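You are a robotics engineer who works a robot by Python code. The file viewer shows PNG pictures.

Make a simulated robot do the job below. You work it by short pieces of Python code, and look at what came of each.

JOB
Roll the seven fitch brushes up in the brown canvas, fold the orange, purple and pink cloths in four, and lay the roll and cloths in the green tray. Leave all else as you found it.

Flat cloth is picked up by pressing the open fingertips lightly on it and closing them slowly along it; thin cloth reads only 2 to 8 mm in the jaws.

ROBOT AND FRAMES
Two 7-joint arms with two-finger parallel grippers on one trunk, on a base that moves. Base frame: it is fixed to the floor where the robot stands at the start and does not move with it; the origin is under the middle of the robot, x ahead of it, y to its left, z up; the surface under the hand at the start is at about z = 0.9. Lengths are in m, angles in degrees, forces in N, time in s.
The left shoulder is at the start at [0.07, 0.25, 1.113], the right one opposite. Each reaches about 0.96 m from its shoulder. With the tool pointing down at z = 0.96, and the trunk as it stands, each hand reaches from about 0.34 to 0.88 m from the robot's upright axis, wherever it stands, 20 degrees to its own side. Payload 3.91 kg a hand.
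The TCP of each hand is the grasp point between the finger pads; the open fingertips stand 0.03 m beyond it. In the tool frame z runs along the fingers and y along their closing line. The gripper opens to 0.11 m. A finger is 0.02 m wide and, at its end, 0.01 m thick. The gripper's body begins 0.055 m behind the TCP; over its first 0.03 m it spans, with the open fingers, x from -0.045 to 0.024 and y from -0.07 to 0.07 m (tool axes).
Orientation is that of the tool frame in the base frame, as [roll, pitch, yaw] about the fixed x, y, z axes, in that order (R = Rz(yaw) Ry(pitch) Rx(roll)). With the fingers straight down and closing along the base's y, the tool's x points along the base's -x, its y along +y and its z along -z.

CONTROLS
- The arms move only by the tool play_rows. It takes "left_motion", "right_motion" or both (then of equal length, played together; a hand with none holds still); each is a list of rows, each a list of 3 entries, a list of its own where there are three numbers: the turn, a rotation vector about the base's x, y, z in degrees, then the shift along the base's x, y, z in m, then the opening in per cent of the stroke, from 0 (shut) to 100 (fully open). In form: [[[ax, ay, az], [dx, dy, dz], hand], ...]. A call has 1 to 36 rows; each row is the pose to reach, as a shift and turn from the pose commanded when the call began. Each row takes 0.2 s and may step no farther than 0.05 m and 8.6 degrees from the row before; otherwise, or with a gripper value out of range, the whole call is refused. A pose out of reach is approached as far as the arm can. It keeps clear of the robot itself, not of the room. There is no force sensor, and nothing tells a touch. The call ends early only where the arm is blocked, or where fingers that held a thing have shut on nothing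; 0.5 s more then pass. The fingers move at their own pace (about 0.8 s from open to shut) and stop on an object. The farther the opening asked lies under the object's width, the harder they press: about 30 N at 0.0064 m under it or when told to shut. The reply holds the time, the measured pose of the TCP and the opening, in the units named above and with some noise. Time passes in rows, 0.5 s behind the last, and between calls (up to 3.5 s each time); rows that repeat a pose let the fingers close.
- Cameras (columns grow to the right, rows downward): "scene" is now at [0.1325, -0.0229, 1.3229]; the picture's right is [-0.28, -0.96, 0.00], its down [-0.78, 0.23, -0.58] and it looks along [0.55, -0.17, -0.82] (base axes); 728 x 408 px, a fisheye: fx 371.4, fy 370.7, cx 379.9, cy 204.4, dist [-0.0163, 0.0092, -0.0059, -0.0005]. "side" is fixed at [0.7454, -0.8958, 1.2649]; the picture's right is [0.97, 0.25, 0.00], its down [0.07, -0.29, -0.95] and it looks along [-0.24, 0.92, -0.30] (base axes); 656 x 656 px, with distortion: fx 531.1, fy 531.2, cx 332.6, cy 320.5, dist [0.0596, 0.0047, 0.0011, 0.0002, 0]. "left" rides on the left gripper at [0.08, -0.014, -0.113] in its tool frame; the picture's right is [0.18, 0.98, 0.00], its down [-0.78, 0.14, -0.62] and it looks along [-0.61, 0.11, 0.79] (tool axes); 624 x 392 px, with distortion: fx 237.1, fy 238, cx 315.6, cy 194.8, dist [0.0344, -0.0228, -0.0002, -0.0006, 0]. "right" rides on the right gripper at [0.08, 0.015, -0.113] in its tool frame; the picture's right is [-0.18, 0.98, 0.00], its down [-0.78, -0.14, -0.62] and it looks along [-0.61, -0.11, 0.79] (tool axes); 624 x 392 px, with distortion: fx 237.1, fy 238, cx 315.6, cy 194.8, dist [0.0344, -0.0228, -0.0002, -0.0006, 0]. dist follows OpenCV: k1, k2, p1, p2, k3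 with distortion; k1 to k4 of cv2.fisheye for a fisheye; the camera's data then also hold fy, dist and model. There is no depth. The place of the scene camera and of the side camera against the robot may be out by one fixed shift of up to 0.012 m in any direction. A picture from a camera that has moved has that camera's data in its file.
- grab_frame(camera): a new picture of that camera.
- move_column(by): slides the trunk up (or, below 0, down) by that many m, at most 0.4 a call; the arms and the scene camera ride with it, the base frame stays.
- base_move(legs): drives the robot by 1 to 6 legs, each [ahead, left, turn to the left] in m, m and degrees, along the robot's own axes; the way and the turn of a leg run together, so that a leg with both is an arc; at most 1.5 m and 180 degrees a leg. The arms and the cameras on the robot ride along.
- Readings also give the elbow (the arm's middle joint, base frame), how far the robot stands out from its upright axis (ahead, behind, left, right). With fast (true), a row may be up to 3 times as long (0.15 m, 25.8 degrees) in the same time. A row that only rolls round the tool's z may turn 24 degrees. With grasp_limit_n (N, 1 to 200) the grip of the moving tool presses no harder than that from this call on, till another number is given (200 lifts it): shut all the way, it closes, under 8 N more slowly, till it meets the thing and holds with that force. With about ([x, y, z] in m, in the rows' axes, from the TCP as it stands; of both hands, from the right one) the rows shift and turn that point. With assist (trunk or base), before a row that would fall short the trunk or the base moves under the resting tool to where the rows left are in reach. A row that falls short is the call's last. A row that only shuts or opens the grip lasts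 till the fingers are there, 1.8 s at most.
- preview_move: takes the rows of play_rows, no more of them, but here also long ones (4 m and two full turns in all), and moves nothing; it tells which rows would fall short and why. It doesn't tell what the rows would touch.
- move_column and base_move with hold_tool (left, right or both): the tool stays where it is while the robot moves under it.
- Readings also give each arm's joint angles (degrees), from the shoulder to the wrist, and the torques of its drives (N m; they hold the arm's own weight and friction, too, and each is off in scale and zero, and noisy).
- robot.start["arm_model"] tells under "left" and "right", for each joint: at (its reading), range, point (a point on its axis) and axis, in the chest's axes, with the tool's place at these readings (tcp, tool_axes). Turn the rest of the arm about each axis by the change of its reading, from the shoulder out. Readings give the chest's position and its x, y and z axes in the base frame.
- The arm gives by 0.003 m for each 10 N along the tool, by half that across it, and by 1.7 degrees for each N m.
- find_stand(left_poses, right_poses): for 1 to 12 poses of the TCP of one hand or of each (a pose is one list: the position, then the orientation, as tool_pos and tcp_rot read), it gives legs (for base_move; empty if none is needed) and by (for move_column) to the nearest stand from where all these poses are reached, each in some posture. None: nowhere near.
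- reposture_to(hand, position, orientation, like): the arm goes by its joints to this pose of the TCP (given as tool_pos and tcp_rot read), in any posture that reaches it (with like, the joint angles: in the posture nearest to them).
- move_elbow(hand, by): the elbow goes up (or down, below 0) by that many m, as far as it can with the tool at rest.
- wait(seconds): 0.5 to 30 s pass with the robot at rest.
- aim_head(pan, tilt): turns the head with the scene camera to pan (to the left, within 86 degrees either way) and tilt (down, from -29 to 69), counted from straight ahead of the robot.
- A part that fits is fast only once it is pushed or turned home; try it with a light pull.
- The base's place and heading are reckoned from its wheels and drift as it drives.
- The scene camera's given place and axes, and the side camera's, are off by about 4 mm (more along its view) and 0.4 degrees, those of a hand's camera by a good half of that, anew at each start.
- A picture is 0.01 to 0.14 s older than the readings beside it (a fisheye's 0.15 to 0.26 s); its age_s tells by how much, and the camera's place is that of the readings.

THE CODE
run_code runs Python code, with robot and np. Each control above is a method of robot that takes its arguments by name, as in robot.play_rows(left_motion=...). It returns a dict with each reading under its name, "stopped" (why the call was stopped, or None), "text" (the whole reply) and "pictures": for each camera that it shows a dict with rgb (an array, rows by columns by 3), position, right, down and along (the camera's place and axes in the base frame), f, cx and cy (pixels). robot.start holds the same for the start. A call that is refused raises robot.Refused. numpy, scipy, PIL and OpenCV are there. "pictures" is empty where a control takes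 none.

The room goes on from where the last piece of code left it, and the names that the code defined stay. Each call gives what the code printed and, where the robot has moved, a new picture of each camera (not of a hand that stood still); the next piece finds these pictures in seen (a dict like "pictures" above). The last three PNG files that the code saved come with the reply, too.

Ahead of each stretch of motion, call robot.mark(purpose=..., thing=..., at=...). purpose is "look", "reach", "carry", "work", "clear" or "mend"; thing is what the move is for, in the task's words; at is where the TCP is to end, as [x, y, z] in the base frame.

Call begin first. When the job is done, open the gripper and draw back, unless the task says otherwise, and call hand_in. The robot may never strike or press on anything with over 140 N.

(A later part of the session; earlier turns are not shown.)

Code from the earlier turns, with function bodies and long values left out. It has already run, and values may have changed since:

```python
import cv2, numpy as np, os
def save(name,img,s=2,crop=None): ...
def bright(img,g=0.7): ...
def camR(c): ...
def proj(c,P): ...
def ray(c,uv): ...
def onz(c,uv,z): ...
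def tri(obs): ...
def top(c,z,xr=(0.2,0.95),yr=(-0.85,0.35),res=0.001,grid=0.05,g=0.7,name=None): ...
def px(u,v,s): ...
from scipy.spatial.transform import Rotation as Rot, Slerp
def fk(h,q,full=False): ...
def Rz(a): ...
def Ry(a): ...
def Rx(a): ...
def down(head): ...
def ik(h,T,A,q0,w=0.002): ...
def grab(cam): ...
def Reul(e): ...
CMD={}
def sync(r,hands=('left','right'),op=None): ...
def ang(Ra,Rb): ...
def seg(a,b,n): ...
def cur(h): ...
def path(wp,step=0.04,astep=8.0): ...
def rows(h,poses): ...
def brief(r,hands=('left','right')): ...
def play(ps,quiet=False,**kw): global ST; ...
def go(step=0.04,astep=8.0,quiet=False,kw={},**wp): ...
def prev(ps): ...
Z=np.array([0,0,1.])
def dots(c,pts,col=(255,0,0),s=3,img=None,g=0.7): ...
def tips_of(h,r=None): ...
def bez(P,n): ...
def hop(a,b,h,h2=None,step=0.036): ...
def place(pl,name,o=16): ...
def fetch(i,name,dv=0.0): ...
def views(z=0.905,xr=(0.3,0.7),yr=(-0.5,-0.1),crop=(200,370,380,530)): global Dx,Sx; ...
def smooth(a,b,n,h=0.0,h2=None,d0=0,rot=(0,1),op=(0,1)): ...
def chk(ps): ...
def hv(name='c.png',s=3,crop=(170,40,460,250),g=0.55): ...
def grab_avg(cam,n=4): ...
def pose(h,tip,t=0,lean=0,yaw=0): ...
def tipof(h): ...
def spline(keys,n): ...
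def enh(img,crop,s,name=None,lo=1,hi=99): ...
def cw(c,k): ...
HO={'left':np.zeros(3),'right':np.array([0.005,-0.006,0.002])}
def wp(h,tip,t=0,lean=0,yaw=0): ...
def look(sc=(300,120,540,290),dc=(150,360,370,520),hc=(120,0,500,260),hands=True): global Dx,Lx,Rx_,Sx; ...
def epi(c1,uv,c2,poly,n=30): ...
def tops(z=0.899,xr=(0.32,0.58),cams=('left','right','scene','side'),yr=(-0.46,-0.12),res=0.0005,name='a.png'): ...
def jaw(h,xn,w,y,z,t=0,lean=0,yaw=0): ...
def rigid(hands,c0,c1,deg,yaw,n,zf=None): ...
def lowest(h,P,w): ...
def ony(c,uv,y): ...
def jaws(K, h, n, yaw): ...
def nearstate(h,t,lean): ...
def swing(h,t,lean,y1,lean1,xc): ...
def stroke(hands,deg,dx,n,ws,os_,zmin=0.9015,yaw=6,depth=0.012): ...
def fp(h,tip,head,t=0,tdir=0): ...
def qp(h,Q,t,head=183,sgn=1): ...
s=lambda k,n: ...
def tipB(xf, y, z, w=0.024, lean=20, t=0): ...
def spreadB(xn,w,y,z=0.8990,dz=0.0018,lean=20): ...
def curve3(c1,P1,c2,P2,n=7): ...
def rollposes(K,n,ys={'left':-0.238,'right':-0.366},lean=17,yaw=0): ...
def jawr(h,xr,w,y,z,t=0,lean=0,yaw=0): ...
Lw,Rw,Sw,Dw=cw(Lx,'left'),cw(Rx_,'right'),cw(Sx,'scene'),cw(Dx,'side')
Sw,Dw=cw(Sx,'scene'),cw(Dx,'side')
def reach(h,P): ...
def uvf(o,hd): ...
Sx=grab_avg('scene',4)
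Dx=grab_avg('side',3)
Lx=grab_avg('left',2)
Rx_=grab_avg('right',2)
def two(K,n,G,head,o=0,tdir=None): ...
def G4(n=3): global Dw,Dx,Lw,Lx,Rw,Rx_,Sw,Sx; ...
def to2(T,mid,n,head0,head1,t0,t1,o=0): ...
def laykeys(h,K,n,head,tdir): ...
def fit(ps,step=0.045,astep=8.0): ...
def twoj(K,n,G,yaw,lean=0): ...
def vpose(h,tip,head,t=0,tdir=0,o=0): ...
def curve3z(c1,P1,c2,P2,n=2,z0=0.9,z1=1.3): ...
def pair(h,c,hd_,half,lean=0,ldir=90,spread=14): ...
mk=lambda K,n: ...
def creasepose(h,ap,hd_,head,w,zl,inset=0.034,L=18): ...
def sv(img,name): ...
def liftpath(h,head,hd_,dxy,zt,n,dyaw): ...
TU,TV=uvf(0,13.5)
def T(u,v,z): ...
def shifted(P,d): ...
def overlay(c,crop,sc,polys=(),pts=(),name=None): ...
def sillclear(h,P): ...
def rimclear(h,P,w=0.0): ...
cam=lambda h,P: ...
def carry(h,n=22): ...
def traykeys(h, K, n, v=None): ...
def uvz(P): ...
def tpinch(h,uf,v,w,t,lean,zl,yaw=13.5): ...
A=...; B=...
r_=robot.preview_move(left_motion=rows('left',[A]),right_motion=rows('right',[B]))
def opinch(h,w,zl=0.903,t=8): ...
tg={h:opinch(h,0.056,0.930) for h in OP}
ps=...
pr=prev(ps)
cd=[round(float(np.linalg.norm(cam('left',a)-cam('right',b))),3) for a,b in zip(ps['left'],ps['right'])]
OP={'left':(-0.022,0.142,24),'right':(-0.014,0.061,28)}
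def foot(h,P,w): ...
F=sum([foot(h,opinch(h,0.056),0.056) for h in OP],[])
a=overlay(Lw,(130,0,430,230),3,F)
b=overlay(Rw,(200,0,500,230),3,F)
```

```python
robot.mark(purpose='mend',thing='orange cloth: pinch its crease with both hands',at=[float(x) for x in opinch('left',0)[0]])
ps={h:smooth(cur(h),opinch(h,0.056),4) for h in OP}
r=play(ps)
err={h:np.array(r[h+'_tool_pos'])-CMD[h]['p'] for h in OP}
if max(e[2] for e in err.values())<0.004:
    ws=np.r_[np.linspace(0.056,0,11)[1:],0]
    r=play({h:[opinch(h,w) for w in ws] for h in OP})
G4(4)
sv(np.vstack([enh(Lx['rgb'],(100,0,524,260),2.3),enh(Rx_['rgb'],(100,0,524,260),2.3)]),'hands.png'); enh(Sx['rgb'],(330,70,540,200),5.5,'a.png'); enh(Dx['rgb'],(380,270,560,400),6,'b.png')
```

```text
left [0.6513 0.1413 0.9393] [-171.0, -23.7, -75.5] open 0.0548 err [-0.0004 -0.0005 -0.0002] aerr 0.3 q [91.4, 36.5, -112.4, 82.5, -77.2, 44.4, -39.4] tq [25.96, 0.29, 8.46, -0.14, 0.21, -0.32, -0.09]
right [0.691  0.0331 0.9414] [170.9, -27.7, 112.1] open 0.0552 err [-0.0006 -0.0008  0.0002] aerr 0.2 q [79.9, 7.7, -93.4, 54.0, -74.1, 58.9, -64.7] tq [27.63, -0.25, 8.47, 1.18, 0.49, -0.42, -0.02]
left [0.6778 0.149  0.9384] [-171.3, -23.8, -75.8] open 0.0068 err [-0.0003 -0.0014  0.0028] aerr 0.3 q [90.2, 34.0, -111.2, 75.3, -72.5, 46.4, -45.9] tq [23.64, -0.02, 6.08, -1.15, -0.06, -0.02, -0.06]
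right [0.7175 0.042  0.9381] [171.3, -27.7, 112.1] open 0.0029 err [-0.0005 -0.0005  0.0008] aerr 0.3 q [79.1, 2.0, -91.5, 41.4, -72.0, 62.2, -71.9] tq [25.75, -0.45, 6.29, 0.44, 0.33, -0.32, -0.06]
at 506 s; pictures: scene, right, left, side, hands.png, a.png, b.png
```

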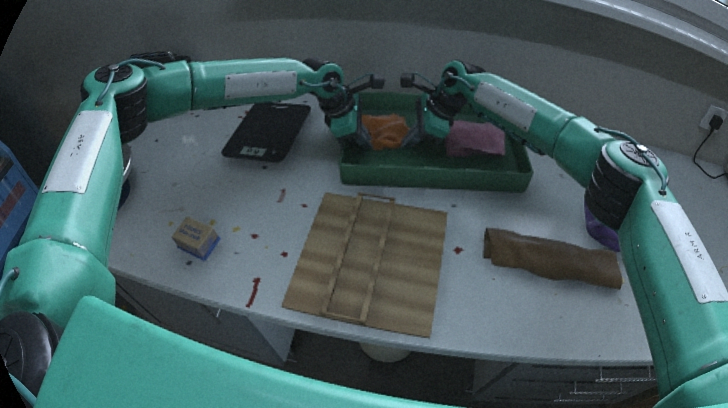

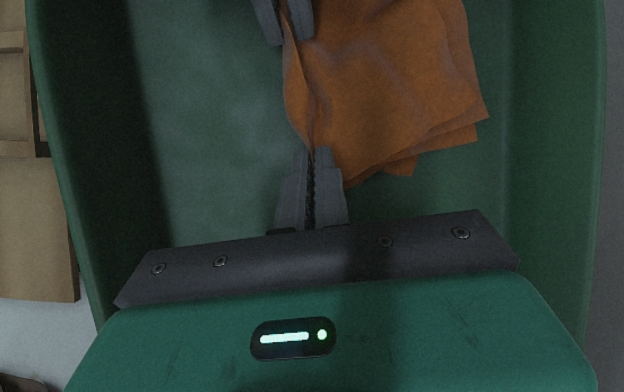

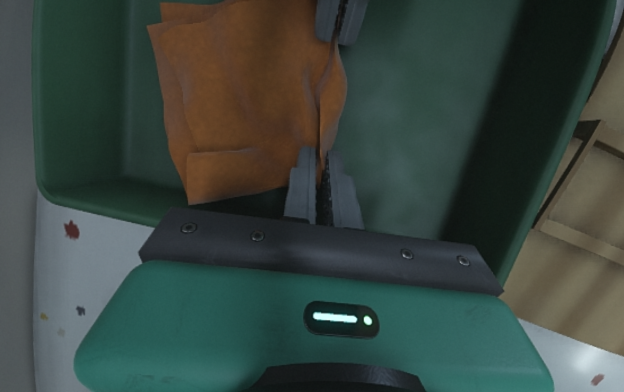

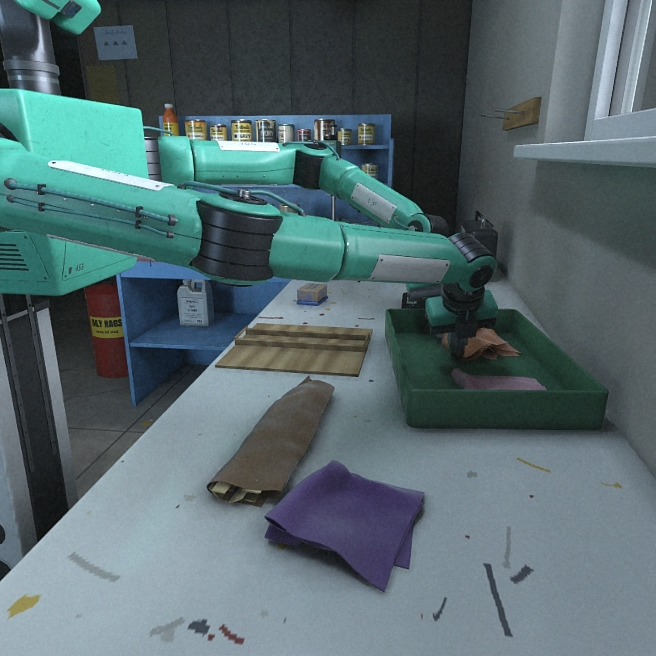

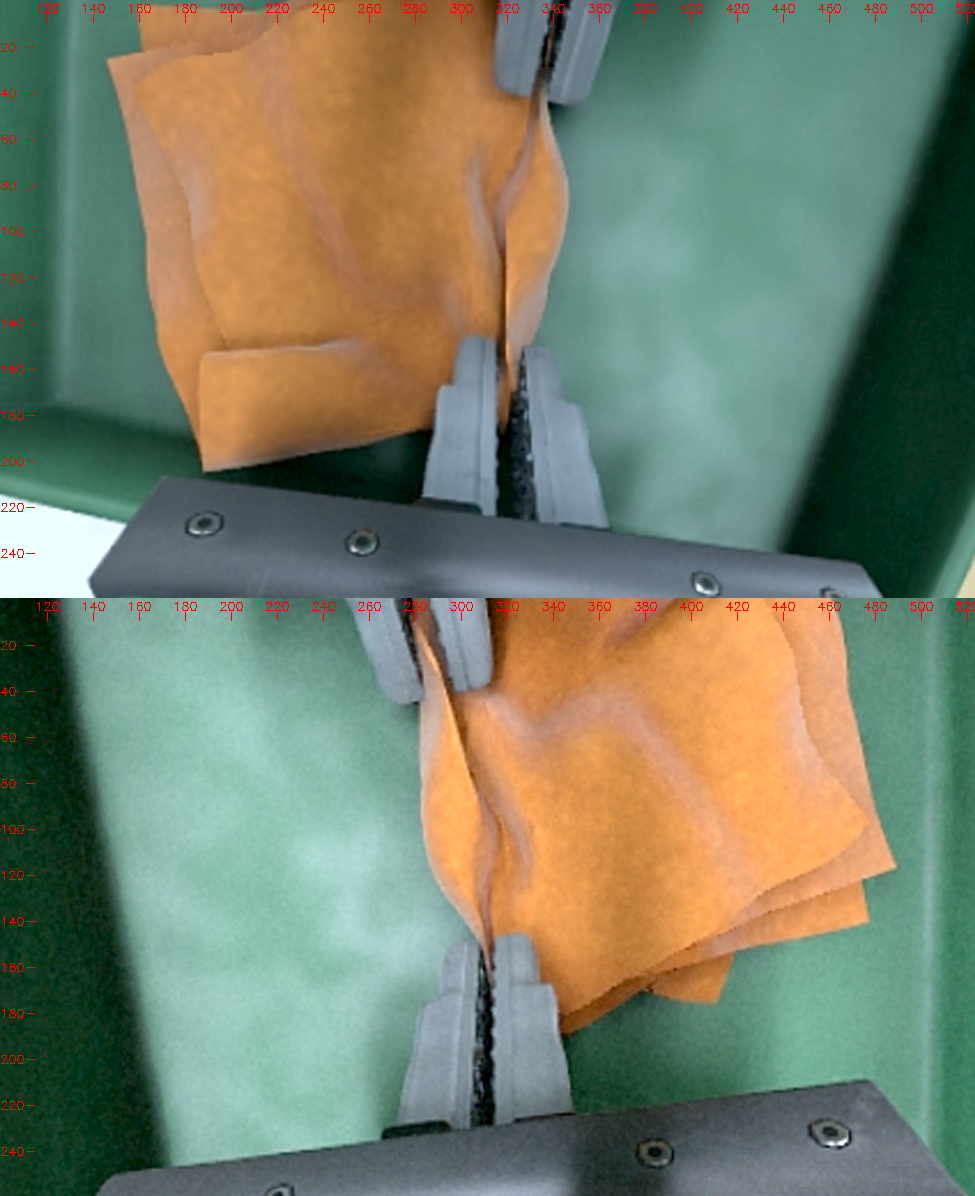

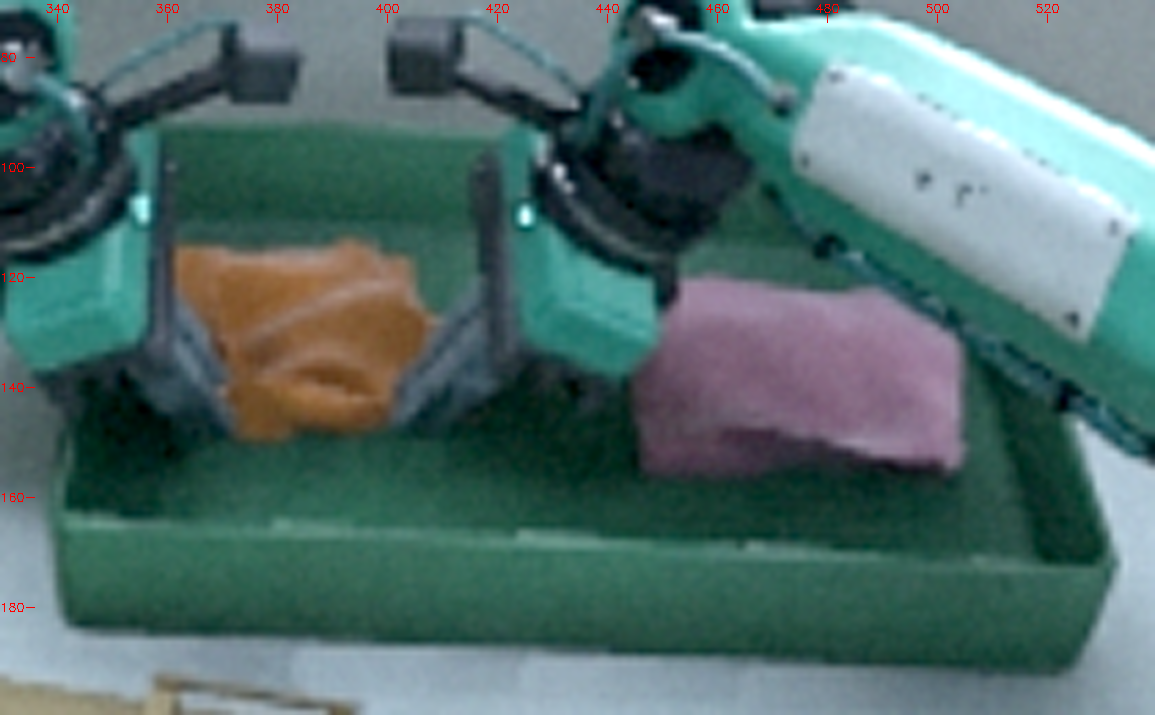

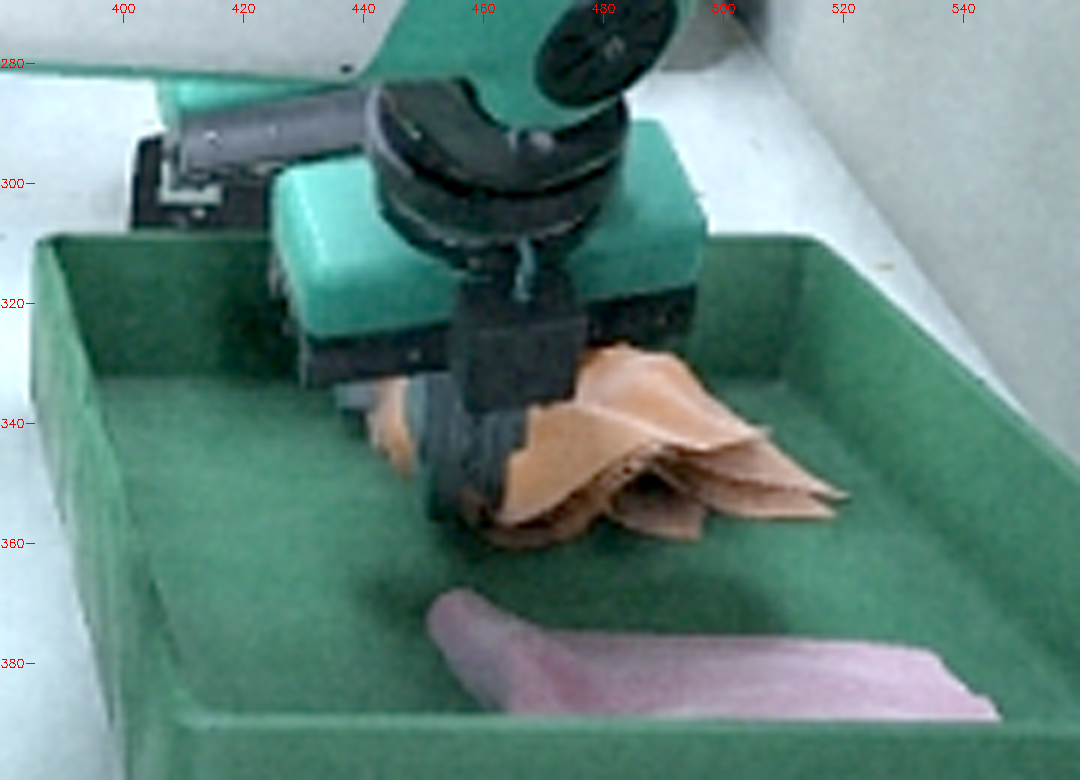

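```python
def twoT(K,n,leans):
    """K rows: u,v,z,tilt,yaw,half,open  (centre between the tips, tray frame)"""
    out={'left':[],'right':[]}
    for k in spline(K,n):
        _,vv=uvf(0,k[4])
        for h,sg in (('left',1),('right',-1)):
            out[h].append(wp(h,T(k[0],k[1],k[2])+sg*k[5]*vv,k[3],leans[h],k[4])+(max(0,k[6]),))
    return out
tl,tr=[uvz(tipof(h)-HO[h]) for h in ('left','right')]; print(tl,tr)
LE={'left':24,'right':28}; c0=(tl+tr)/2
K=[(c0[0],c0[1],c0[2],8,18,0.0407,0),(-0.008,0.099,0.945,14,17,0.0415,0),(0.016,0.095,0.995,21,15,0.042,0),(0.045,0.091,1.045,26,14,0.043,0),(0.068,0.089,1.075,28,13.5,0.043,0)]
ps=twoT(K,14,LE); chk(ps); pr=prev(ps)
print([round(min(rimclear(h,P) for P in ps[h]),3) for h in ps],[round(min(sillclear(h,P) for P in ps[h]),3) for h in ps])
if 'every row' in pr['text'] and min(sillclear(h,P) for h in ps for P in ps[h])>0.025:
    robot.mark(purpose='mend',thing='orange cloth: hang it flat from both hands',at=[float(x) for x in ps['left'][-1][0]])
    r=play(ps)
    G4(5)
    sv(np.vstack([enh(Lx['rgb'],(100,0,524,260),2.3),enh(Rx_['rgb'],(100,0,524,260),2.3)]),'hands.png'); enh(Sx['rgb'],(330,30,460,140),8,'a.png'); enh(Dx['rgb'],(430,220,590,390),6,'b.png')
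```

```text
[-0.022  0.142  0.908] [-0.014  0.061  0.909]
left 14 max step 0.017 max turn 2.2
right 14 max step 0.017 max turn 2.2
every row is in reach
[0.016, 0.038] [0.056, 0.028]
left [0.7606 0.1597 1.0994] [-150.0, -20.9, -88.3] open 0.006 err [ 0.0007 -0.0004  0.0002] aerr 0.2 q [100.7, 32.2, -107.4, 70.9, -78.2, 45.9, -51.8] tq [28.22, -0.49, 8.06, -1.75, -0.12, -0.67, 0.06]
right [0.7918 0.045  1.1005] [149.2, -24.5, 117.4] open 0.0027 err [ 0.0002 -0.      0.0001] aerr 0.2 q [90.3, 4.4, -89.0, 44.7, -78.3, 53.8, -68.4] tq [27.16, 0.83, 7.27, 0.62, 0.19, -0.78, 0.06]
at 510 s; pictures: scene, right, left, side, hands.png, a.png, b.png
```

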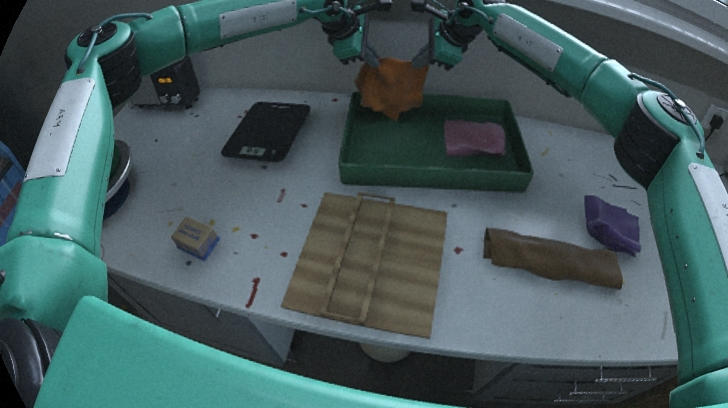

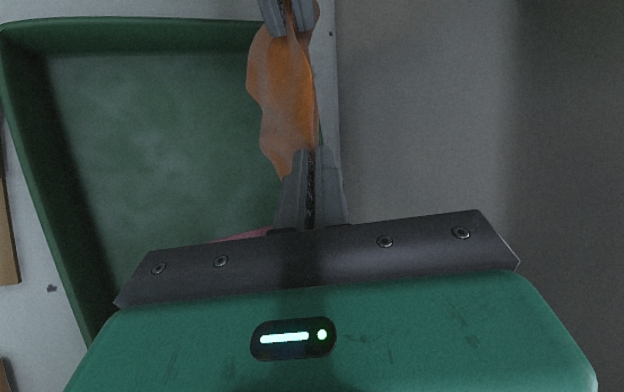

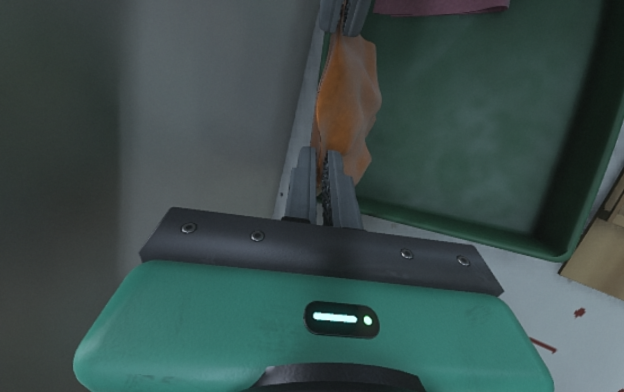

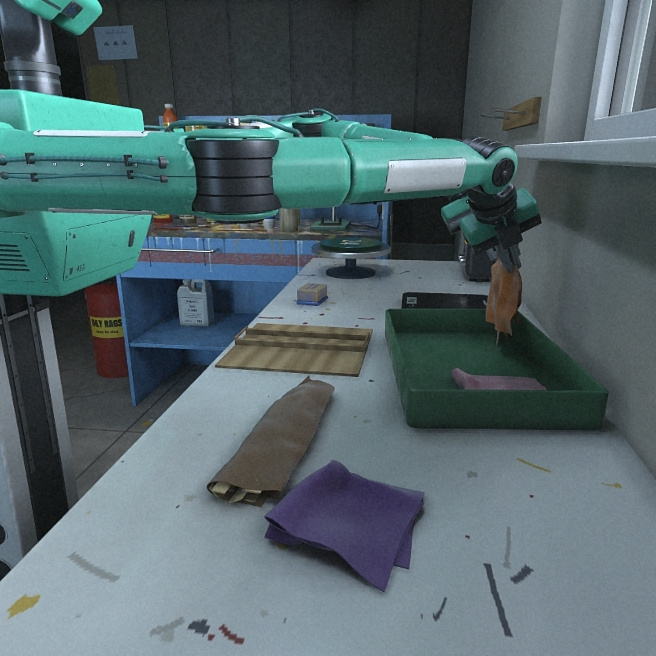

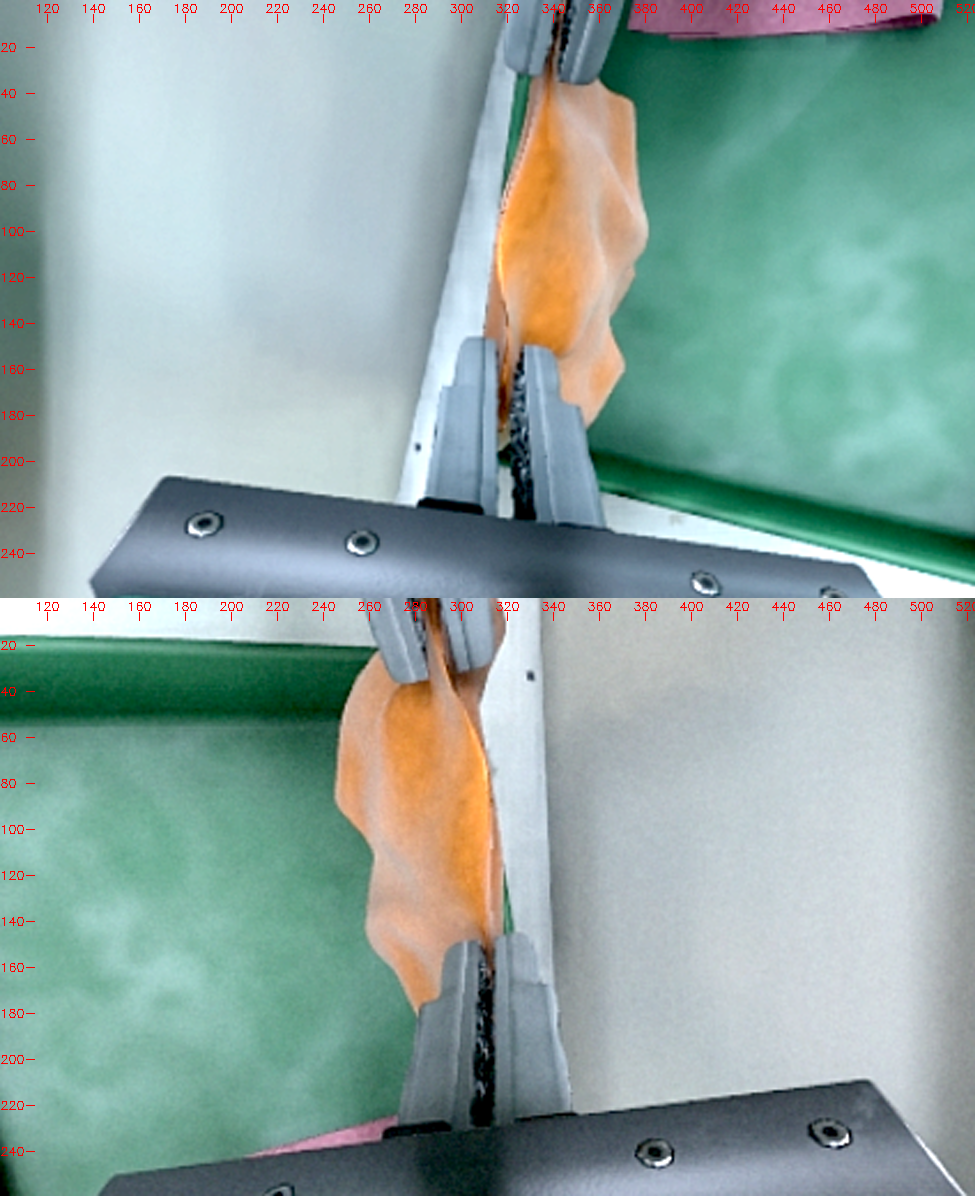

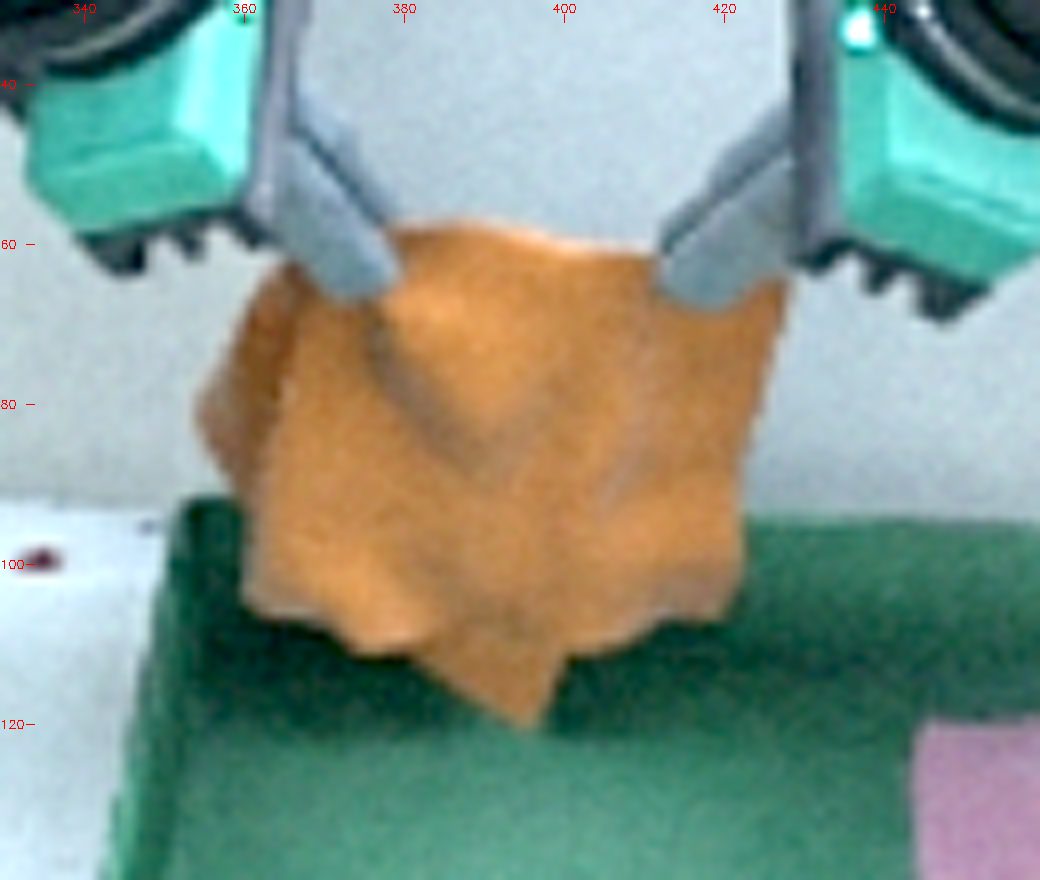

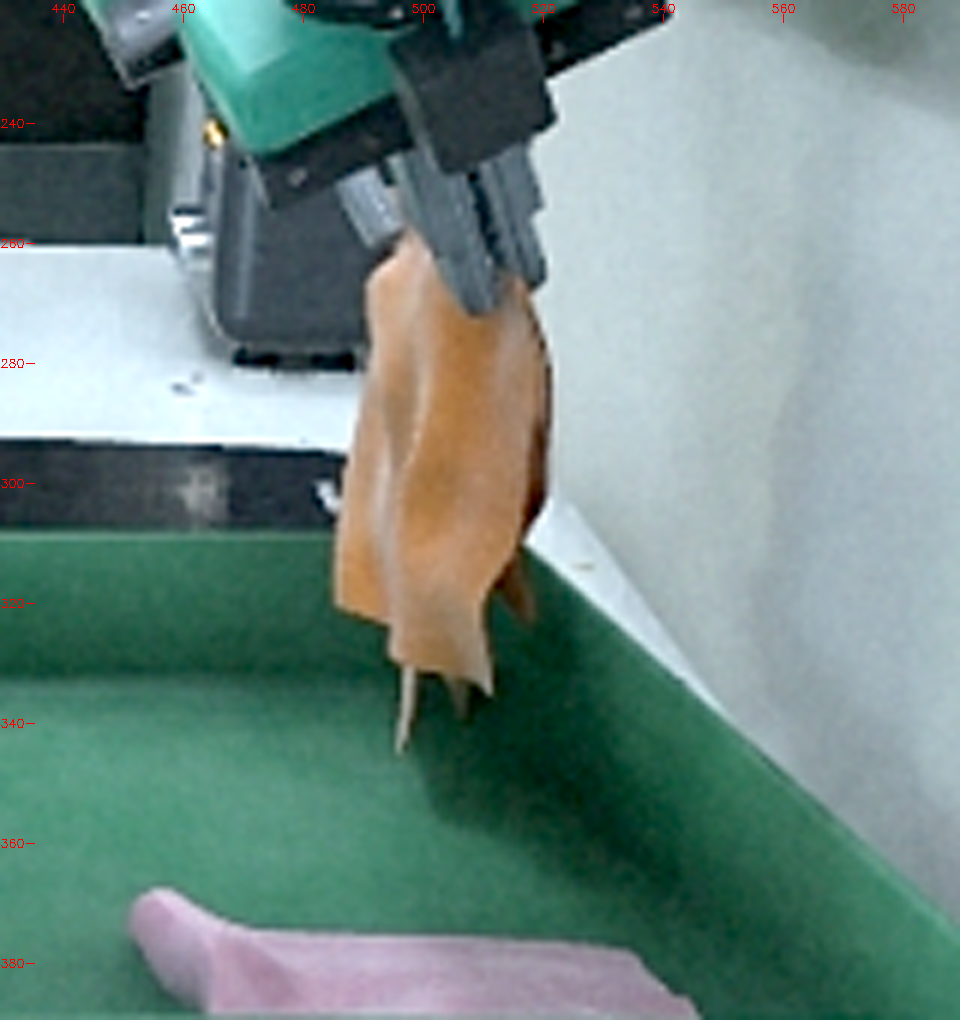

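```python
G4(12)
enh(Sx['rgb'],(345,50,435,128),12,'a.png'); enh(Dx['rgb'],(475,250,535,352),10,'b.png')
sv(np.hstack([enh(Lx['rgb'],(280,10,400,200),5),enh(Rx_['rgb'],(230,0,350,190),5)]),'c.png')
for nm,obs in {'low':[(Sw,(396,120)),(Dw,(496,345))],'low2':[(Sw,(396,120)),(Dw,(506,339))],'l4 right':[(Sw,(420,107)),(Dw,(511,335))],'l4 right b':[(Sw,(420,107)),(Dw,(495,330))],'l4 left':[(Sw,(360,104)),(Dw,(486,320))],'flare':[(Sw,(354,82)),(Dw,(521,300))]}.items():
    p,e=tri([(c,np.array(a,float)) for c,a in obs]); print(nm,uvz(p),e)
```

```text
low [0.07  0.087 0.914] [0.0012, 0.0012]
low2 [0.082 0.088 0.917] [0.0113, 0.0113]
l4 right [0.077 0.032 0.952] [0.0018, 0.0018]
l4 right b [0.051 0.033 0.965] [0.0027, 0.0027]
l4 left [0.076 0.174 0.943] [0.0068, 0.0068]
flare [0.146 0.197 0.973] [0.0015, 0.0015]
at 510 s; pictures: a.png, b.png, c.png
```

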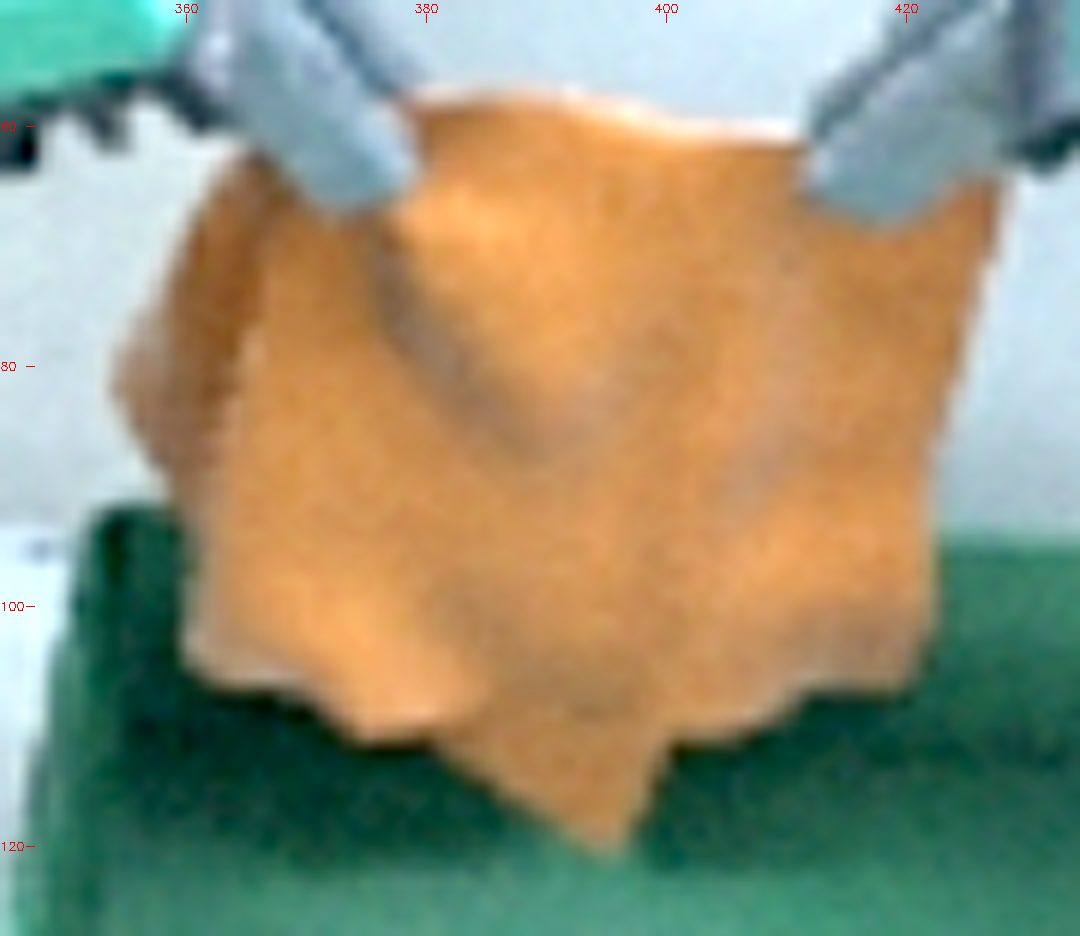

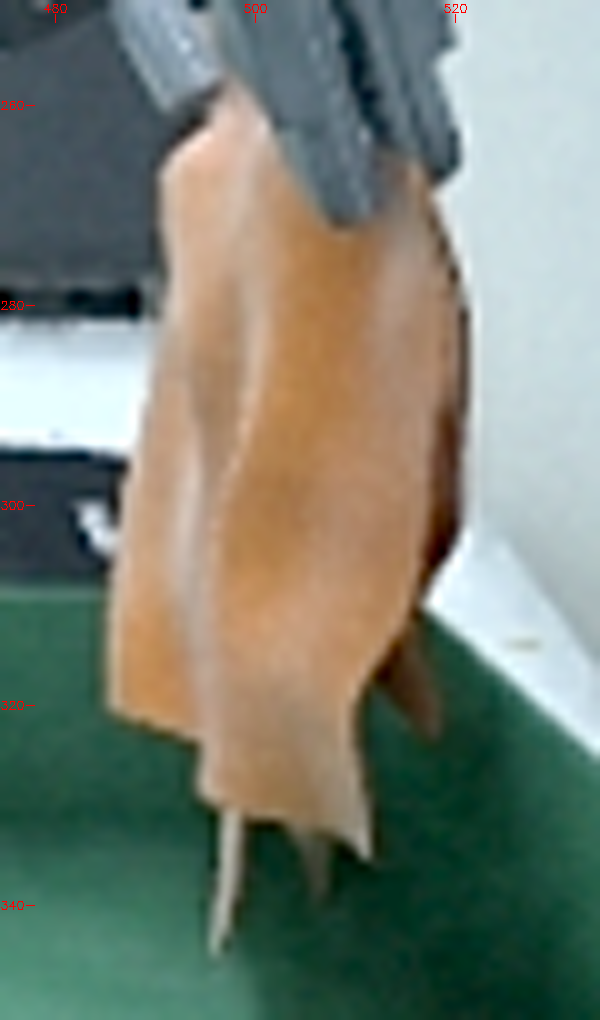

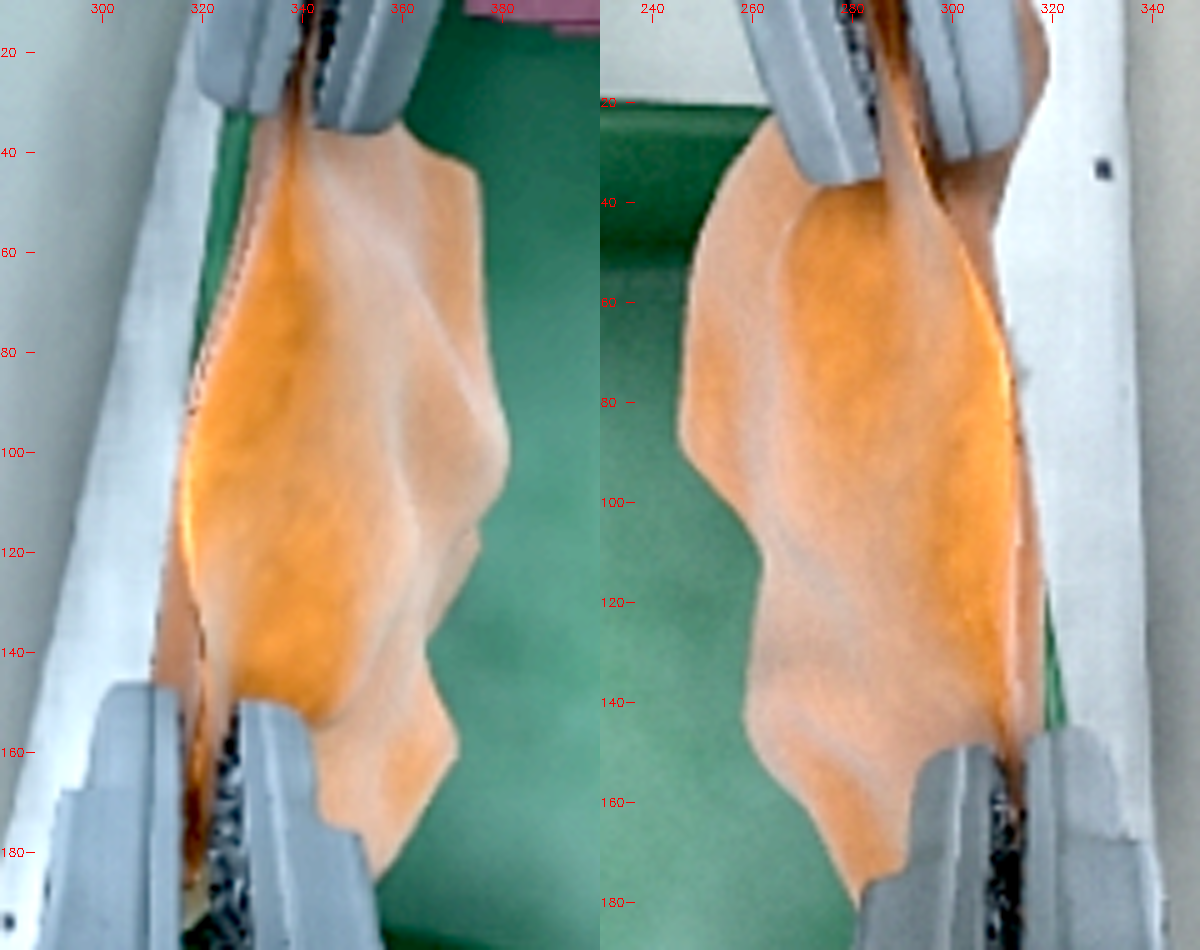

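```python
def tipplane(base,piv,deg,shift):
    Q=Rot.from_rotvec(TU*np.radians(deg)).as_matrix()
    return {h:(piv+shift+HO[h]+Q@(base[h][0]-HO[h]-piv),Q@base[h][1],base[h][2]) for h in base}
BASE={h:cur(h) for h in ('left','right')}; PIV=tipof('left')
SH=-0.015*TU+0.02*Z
n=12; L=[tipplane(BASE,PIV,42*s(k,n),SH*min(1,1.5*s(k,n))) for k in range(1,n+1)]
ps={h:[l[h] for l in L] for h in BASE}; chk(ps); pr=prev(ps)
for h in ps: P=ps[h][-1]; print(h,uvz(P[0]-HO[h]+0.03*P[1][:,2]),P[1][:,2].round(2),round(min(sillclear(h,P) for P in ps[h]),3),round(min(rimclear(h,P) for P in ps[h]),3))
```

```text
left 12 max step 0.006 max turn 5.4
right 12 max step 0.008 max turn 5.4
every row is in reach
left [0.053 0.132 1.095] [ 0.36  0.33 -0.87] 0.045 0.12
right [0.053 0.068 1.037] [ 0.2   0.94 -0.27] 0.03 0.094
at 510 s; pictures: scene, side
```

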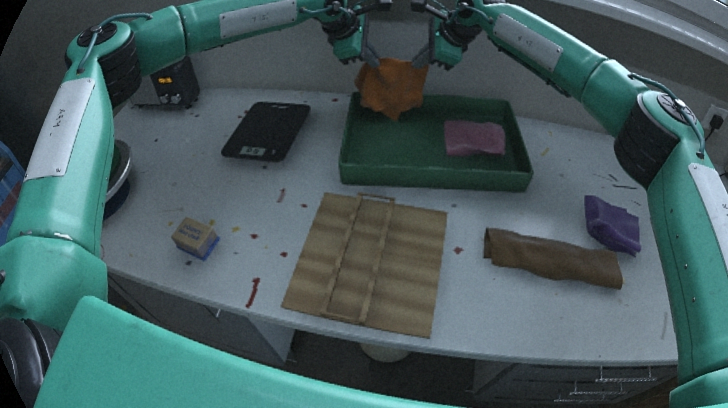

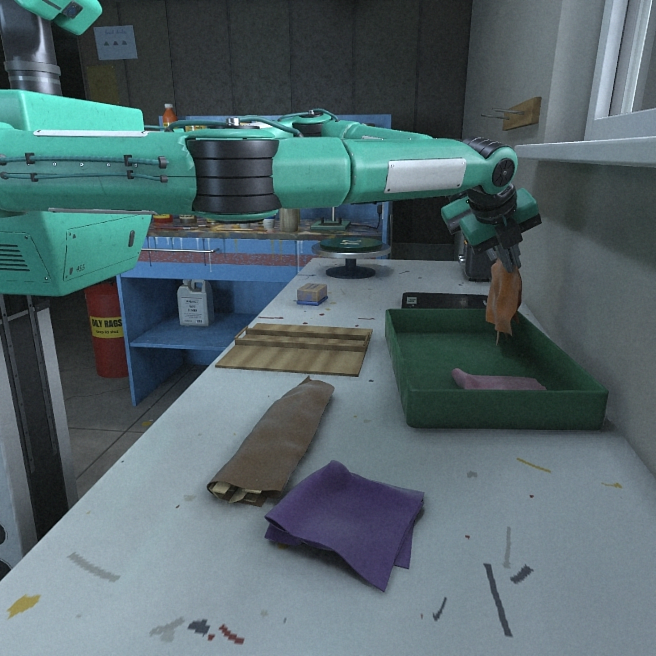

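```python
robot.mark(purpose='mend',thing='orange cloth: tip it so its inner layers fall back in line',at=[float(x) for x in ps['right'][-1][0]])
r=play({h:ps[h][:7] for h in ps}); print(r['right_elbow'],r['left_elbow'])
if r['right_elbow'][2]>1.07:
    r=play({h:ps[h][7:] for h in ps}); print(r['right_elbow'],r['left_elbow'])
G4(8)
enh(Sx['rgb'],(330,35,450,135),9,'a.png'); enh(Dx['rgb'],(440,220,560,370),7,'b.png')
sv(np.vstack([enh(Lx['rgb'],(150,0,500,240),2.6),enh(Rx_['rgb'],(150,0,500,240),2.6)]),'c.png')
```

```text
left [0.7487 0.1441 1.121 ] [-155.0, 4.9, -87.7] open 0.006 err [-0.0003 -0.001   0.    ] aerr 0.2 q [109.7, 21.6, -118.0, 69.6, -86.6, 62.0, -46.4] tq [29.09, 0.26, 7.05, -2.91, -0.39, -0.26, -0.03]
right [0.7773 0.0418 1.0719] [139.3, -49.6, 123.7] open 0.0027 err [-0.0005  0.     -0.0004] aerr 0.3 q [77.3, 11.4, -74.9, 52.0, -66.7, 42.8, -77.9] tq [27.59, 0.02, 8.23, 3.38, 0.59, -0.74, 0.05]
[0.4521, -0.3651, 1.163] [0.3542, 0.319, 1.3641]
left [0.7492 0.1373 1.1211] [-158.4, 20.1, -88.2] open 0.006 err [-0.0007 -0.0005 -0.    ] aerr 0.2 q [110.6, 13.8, -122.8, 64.9, -89.7, 71.5, -47.7] tq [30.62, 1.64, 5.34, -3.73, -0.71, -0.02, -0.02]
right [0.774  0.0514 1.0471] [127.9, -64.0, 133.3] open 0.0027 err [-0.0006  0.0001 -0.0003] aerr 0.4 q [67.8, 9.0, -63.2, 48.4, -57.1, 41.7, -90.7] tq [27.33, -0.5, 7.17, 4.74, 0.78, -0.38, 0.0]
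[0.4348, -0.3508, 1.1031] [0.3711, 0.269, 1.373]
at 515 s; pictures: scene, right, left, side, a.png, b.png, c.png
```

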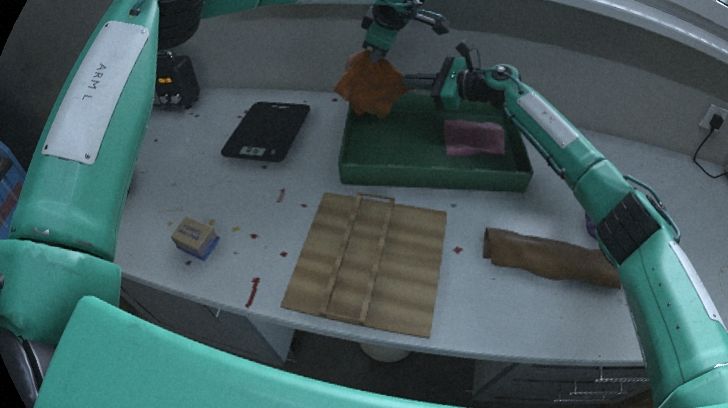

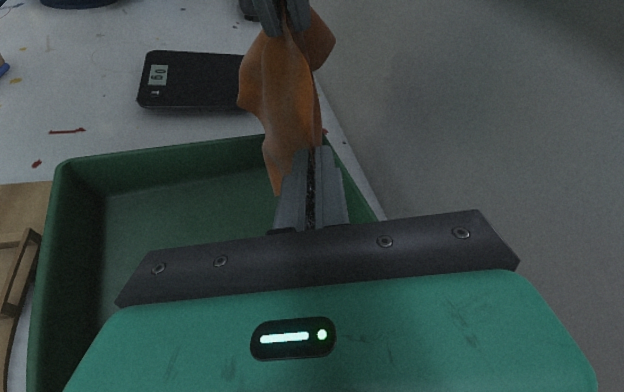

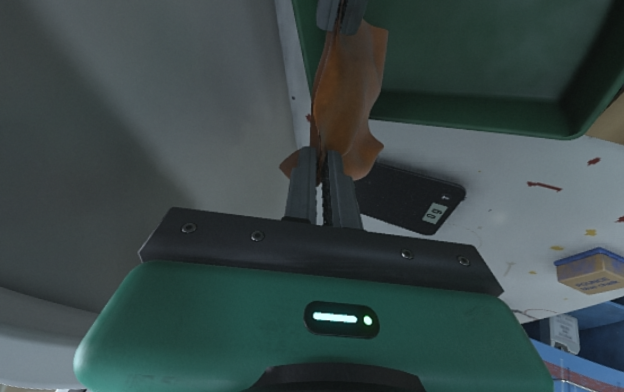

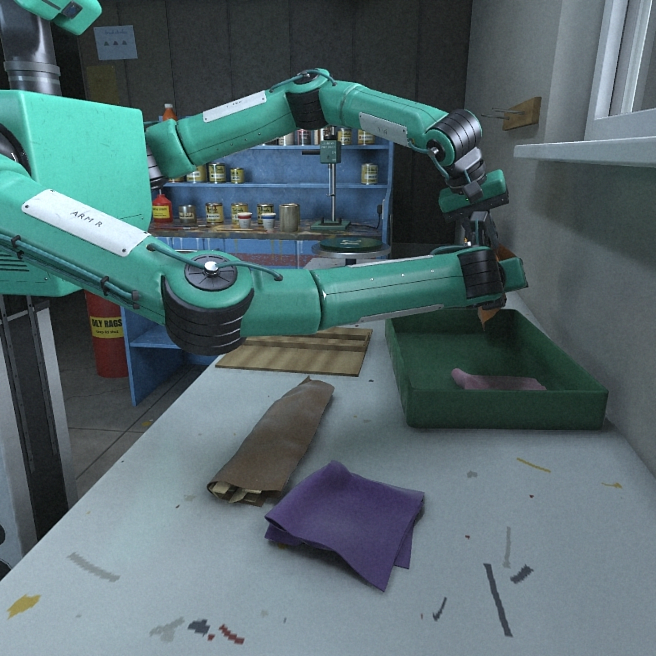

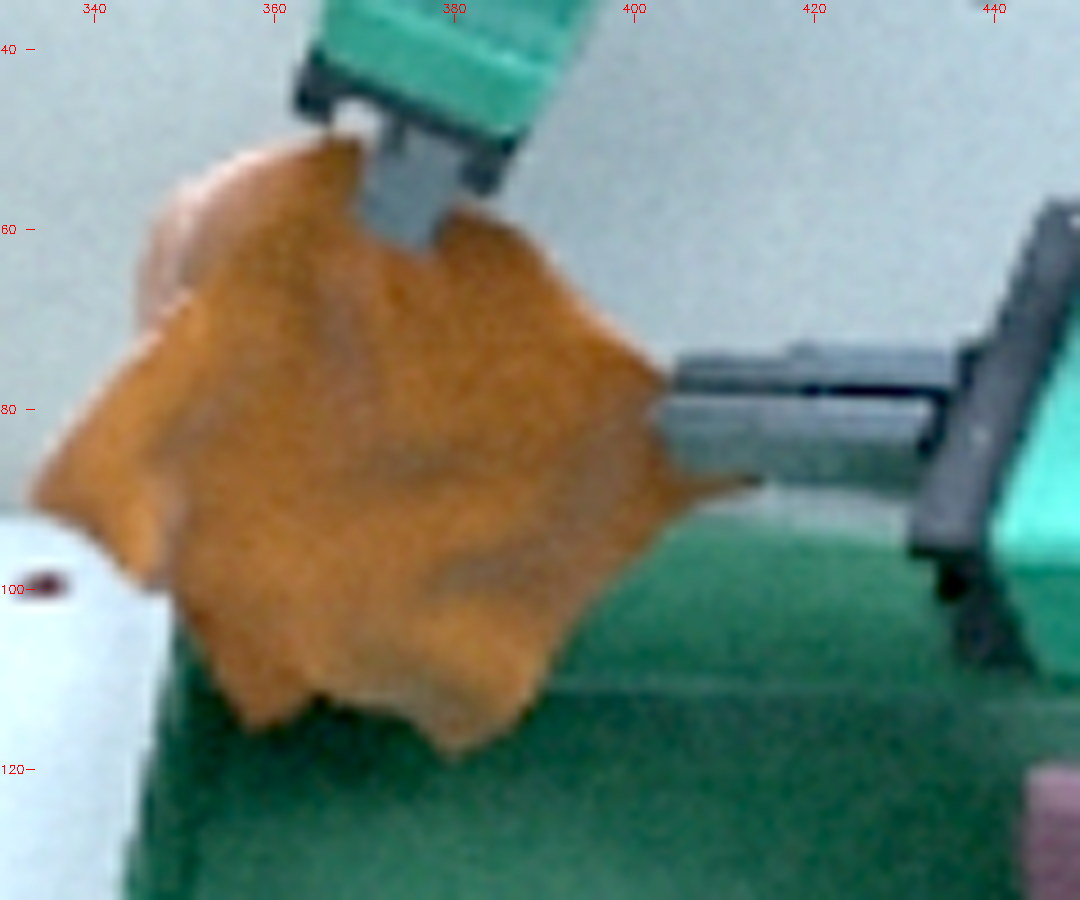

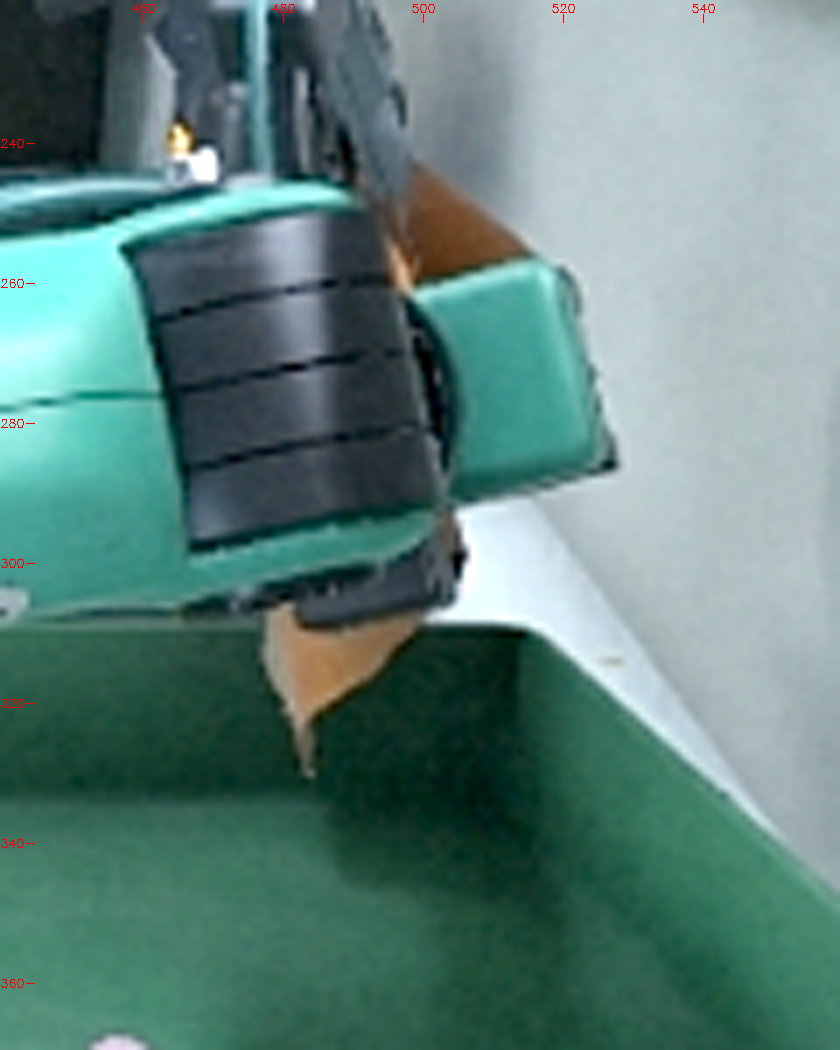

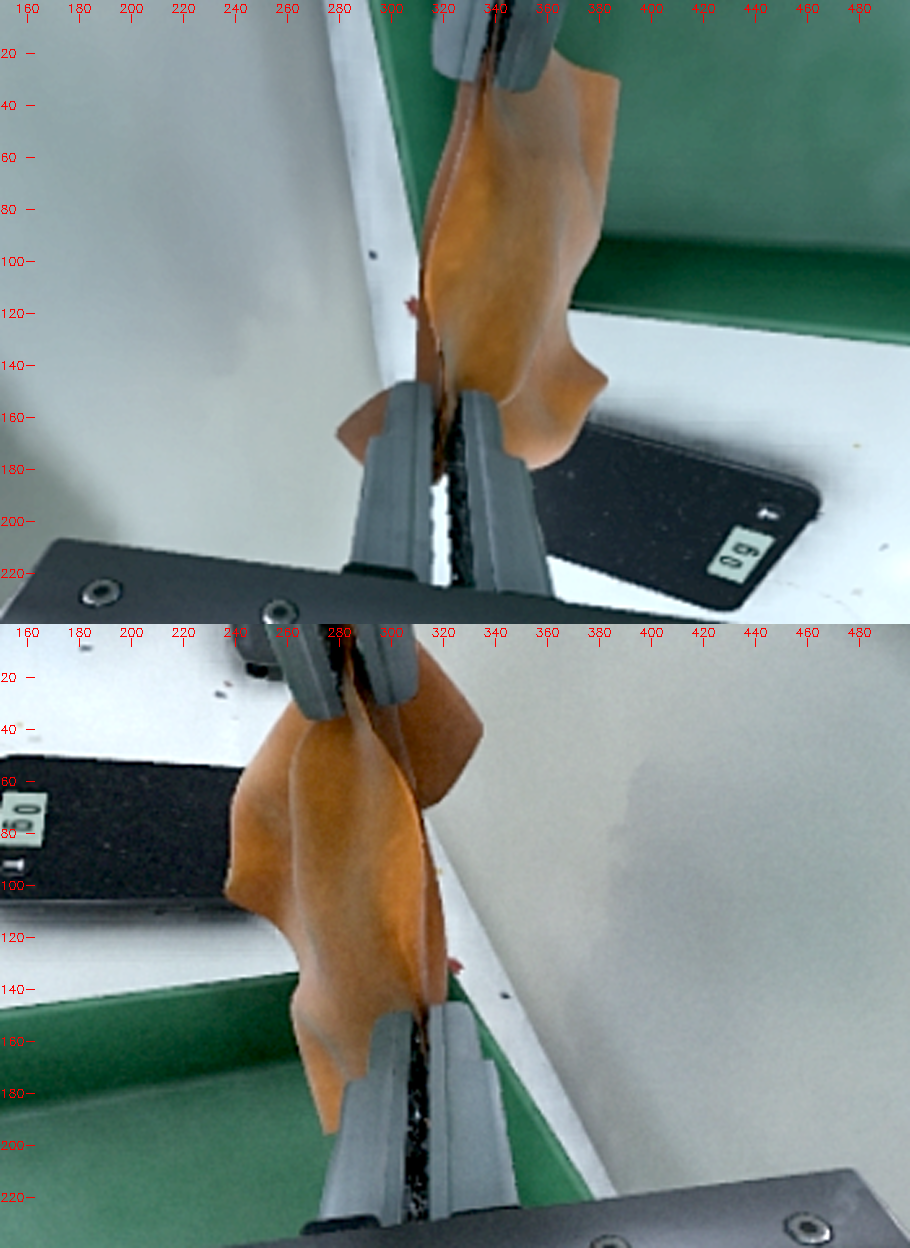

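```python
for nm,obs in {'flap tip':[(Rw,(335,42)),(Lw,(279,167))],'flap+scene':[(Rw,(335,42)),(Lw,(279,167)),(Sw,(345,66))],'l4 first-crease end':[(Rw,(238,75)),(Sw,(333,90))],'l4 wave':[(Rw,(236,102)),(Lw,(383,146)),(Sw,(347,100))],'l4 corner':[(Sw,(380,119)),(Dw,(484,330))],'l3 corner':[(Sw,(358,115)),(Dw,(484,330))]}.items():
    p,e=tri([(c,np.array(a,float)) for c,a in obs]); print(nm,uvz(p),e,proj(Sw,p).round(0),proj(Dw,p).round(0))
print(uvz(tipof('left')),uvz(tipof('right')-HO['right']))
G4(12)
enh(Sx['rgb'],(325,40,420,125),11,'a.png',lo=0.5,hi=70); enh(Rx_['rgb'],(220,0,360,200),5,'b.png'); enh(Lx['rgb'],(265,0,405,200),5,'c.png')
```

```text
flap tip [0.126 0.201 1.053] [0.0, 0.0] [349.  57.] [514. 262.]
flap+scene [0.133 0.215 1.039] [0.0083, 0.005, 0.0128] [344.  61.] [515. 267.]
l4 first-crease end [0.034 0.225 1.013] [0.0041, 0.0041] [334.  92.] [464. 278.]
l4 wave [0.024 0.195 0.998] [0.0012, 0.0014, 0.0005] [347. 100.] [462. 289.]
l4 corner [0.054 0.124 0.929] [0.0037, 0.0037] [380. 117.] [483. 331.]
l3 corner [0.074 0.179 0.916] [0.0028, 0.0028] [358. 116.] [485. 329.]
[0.053 0.132 1.095] [0.053 0.068 1.037]
at 515 s; pictures: a.png, b.png, c.png
```

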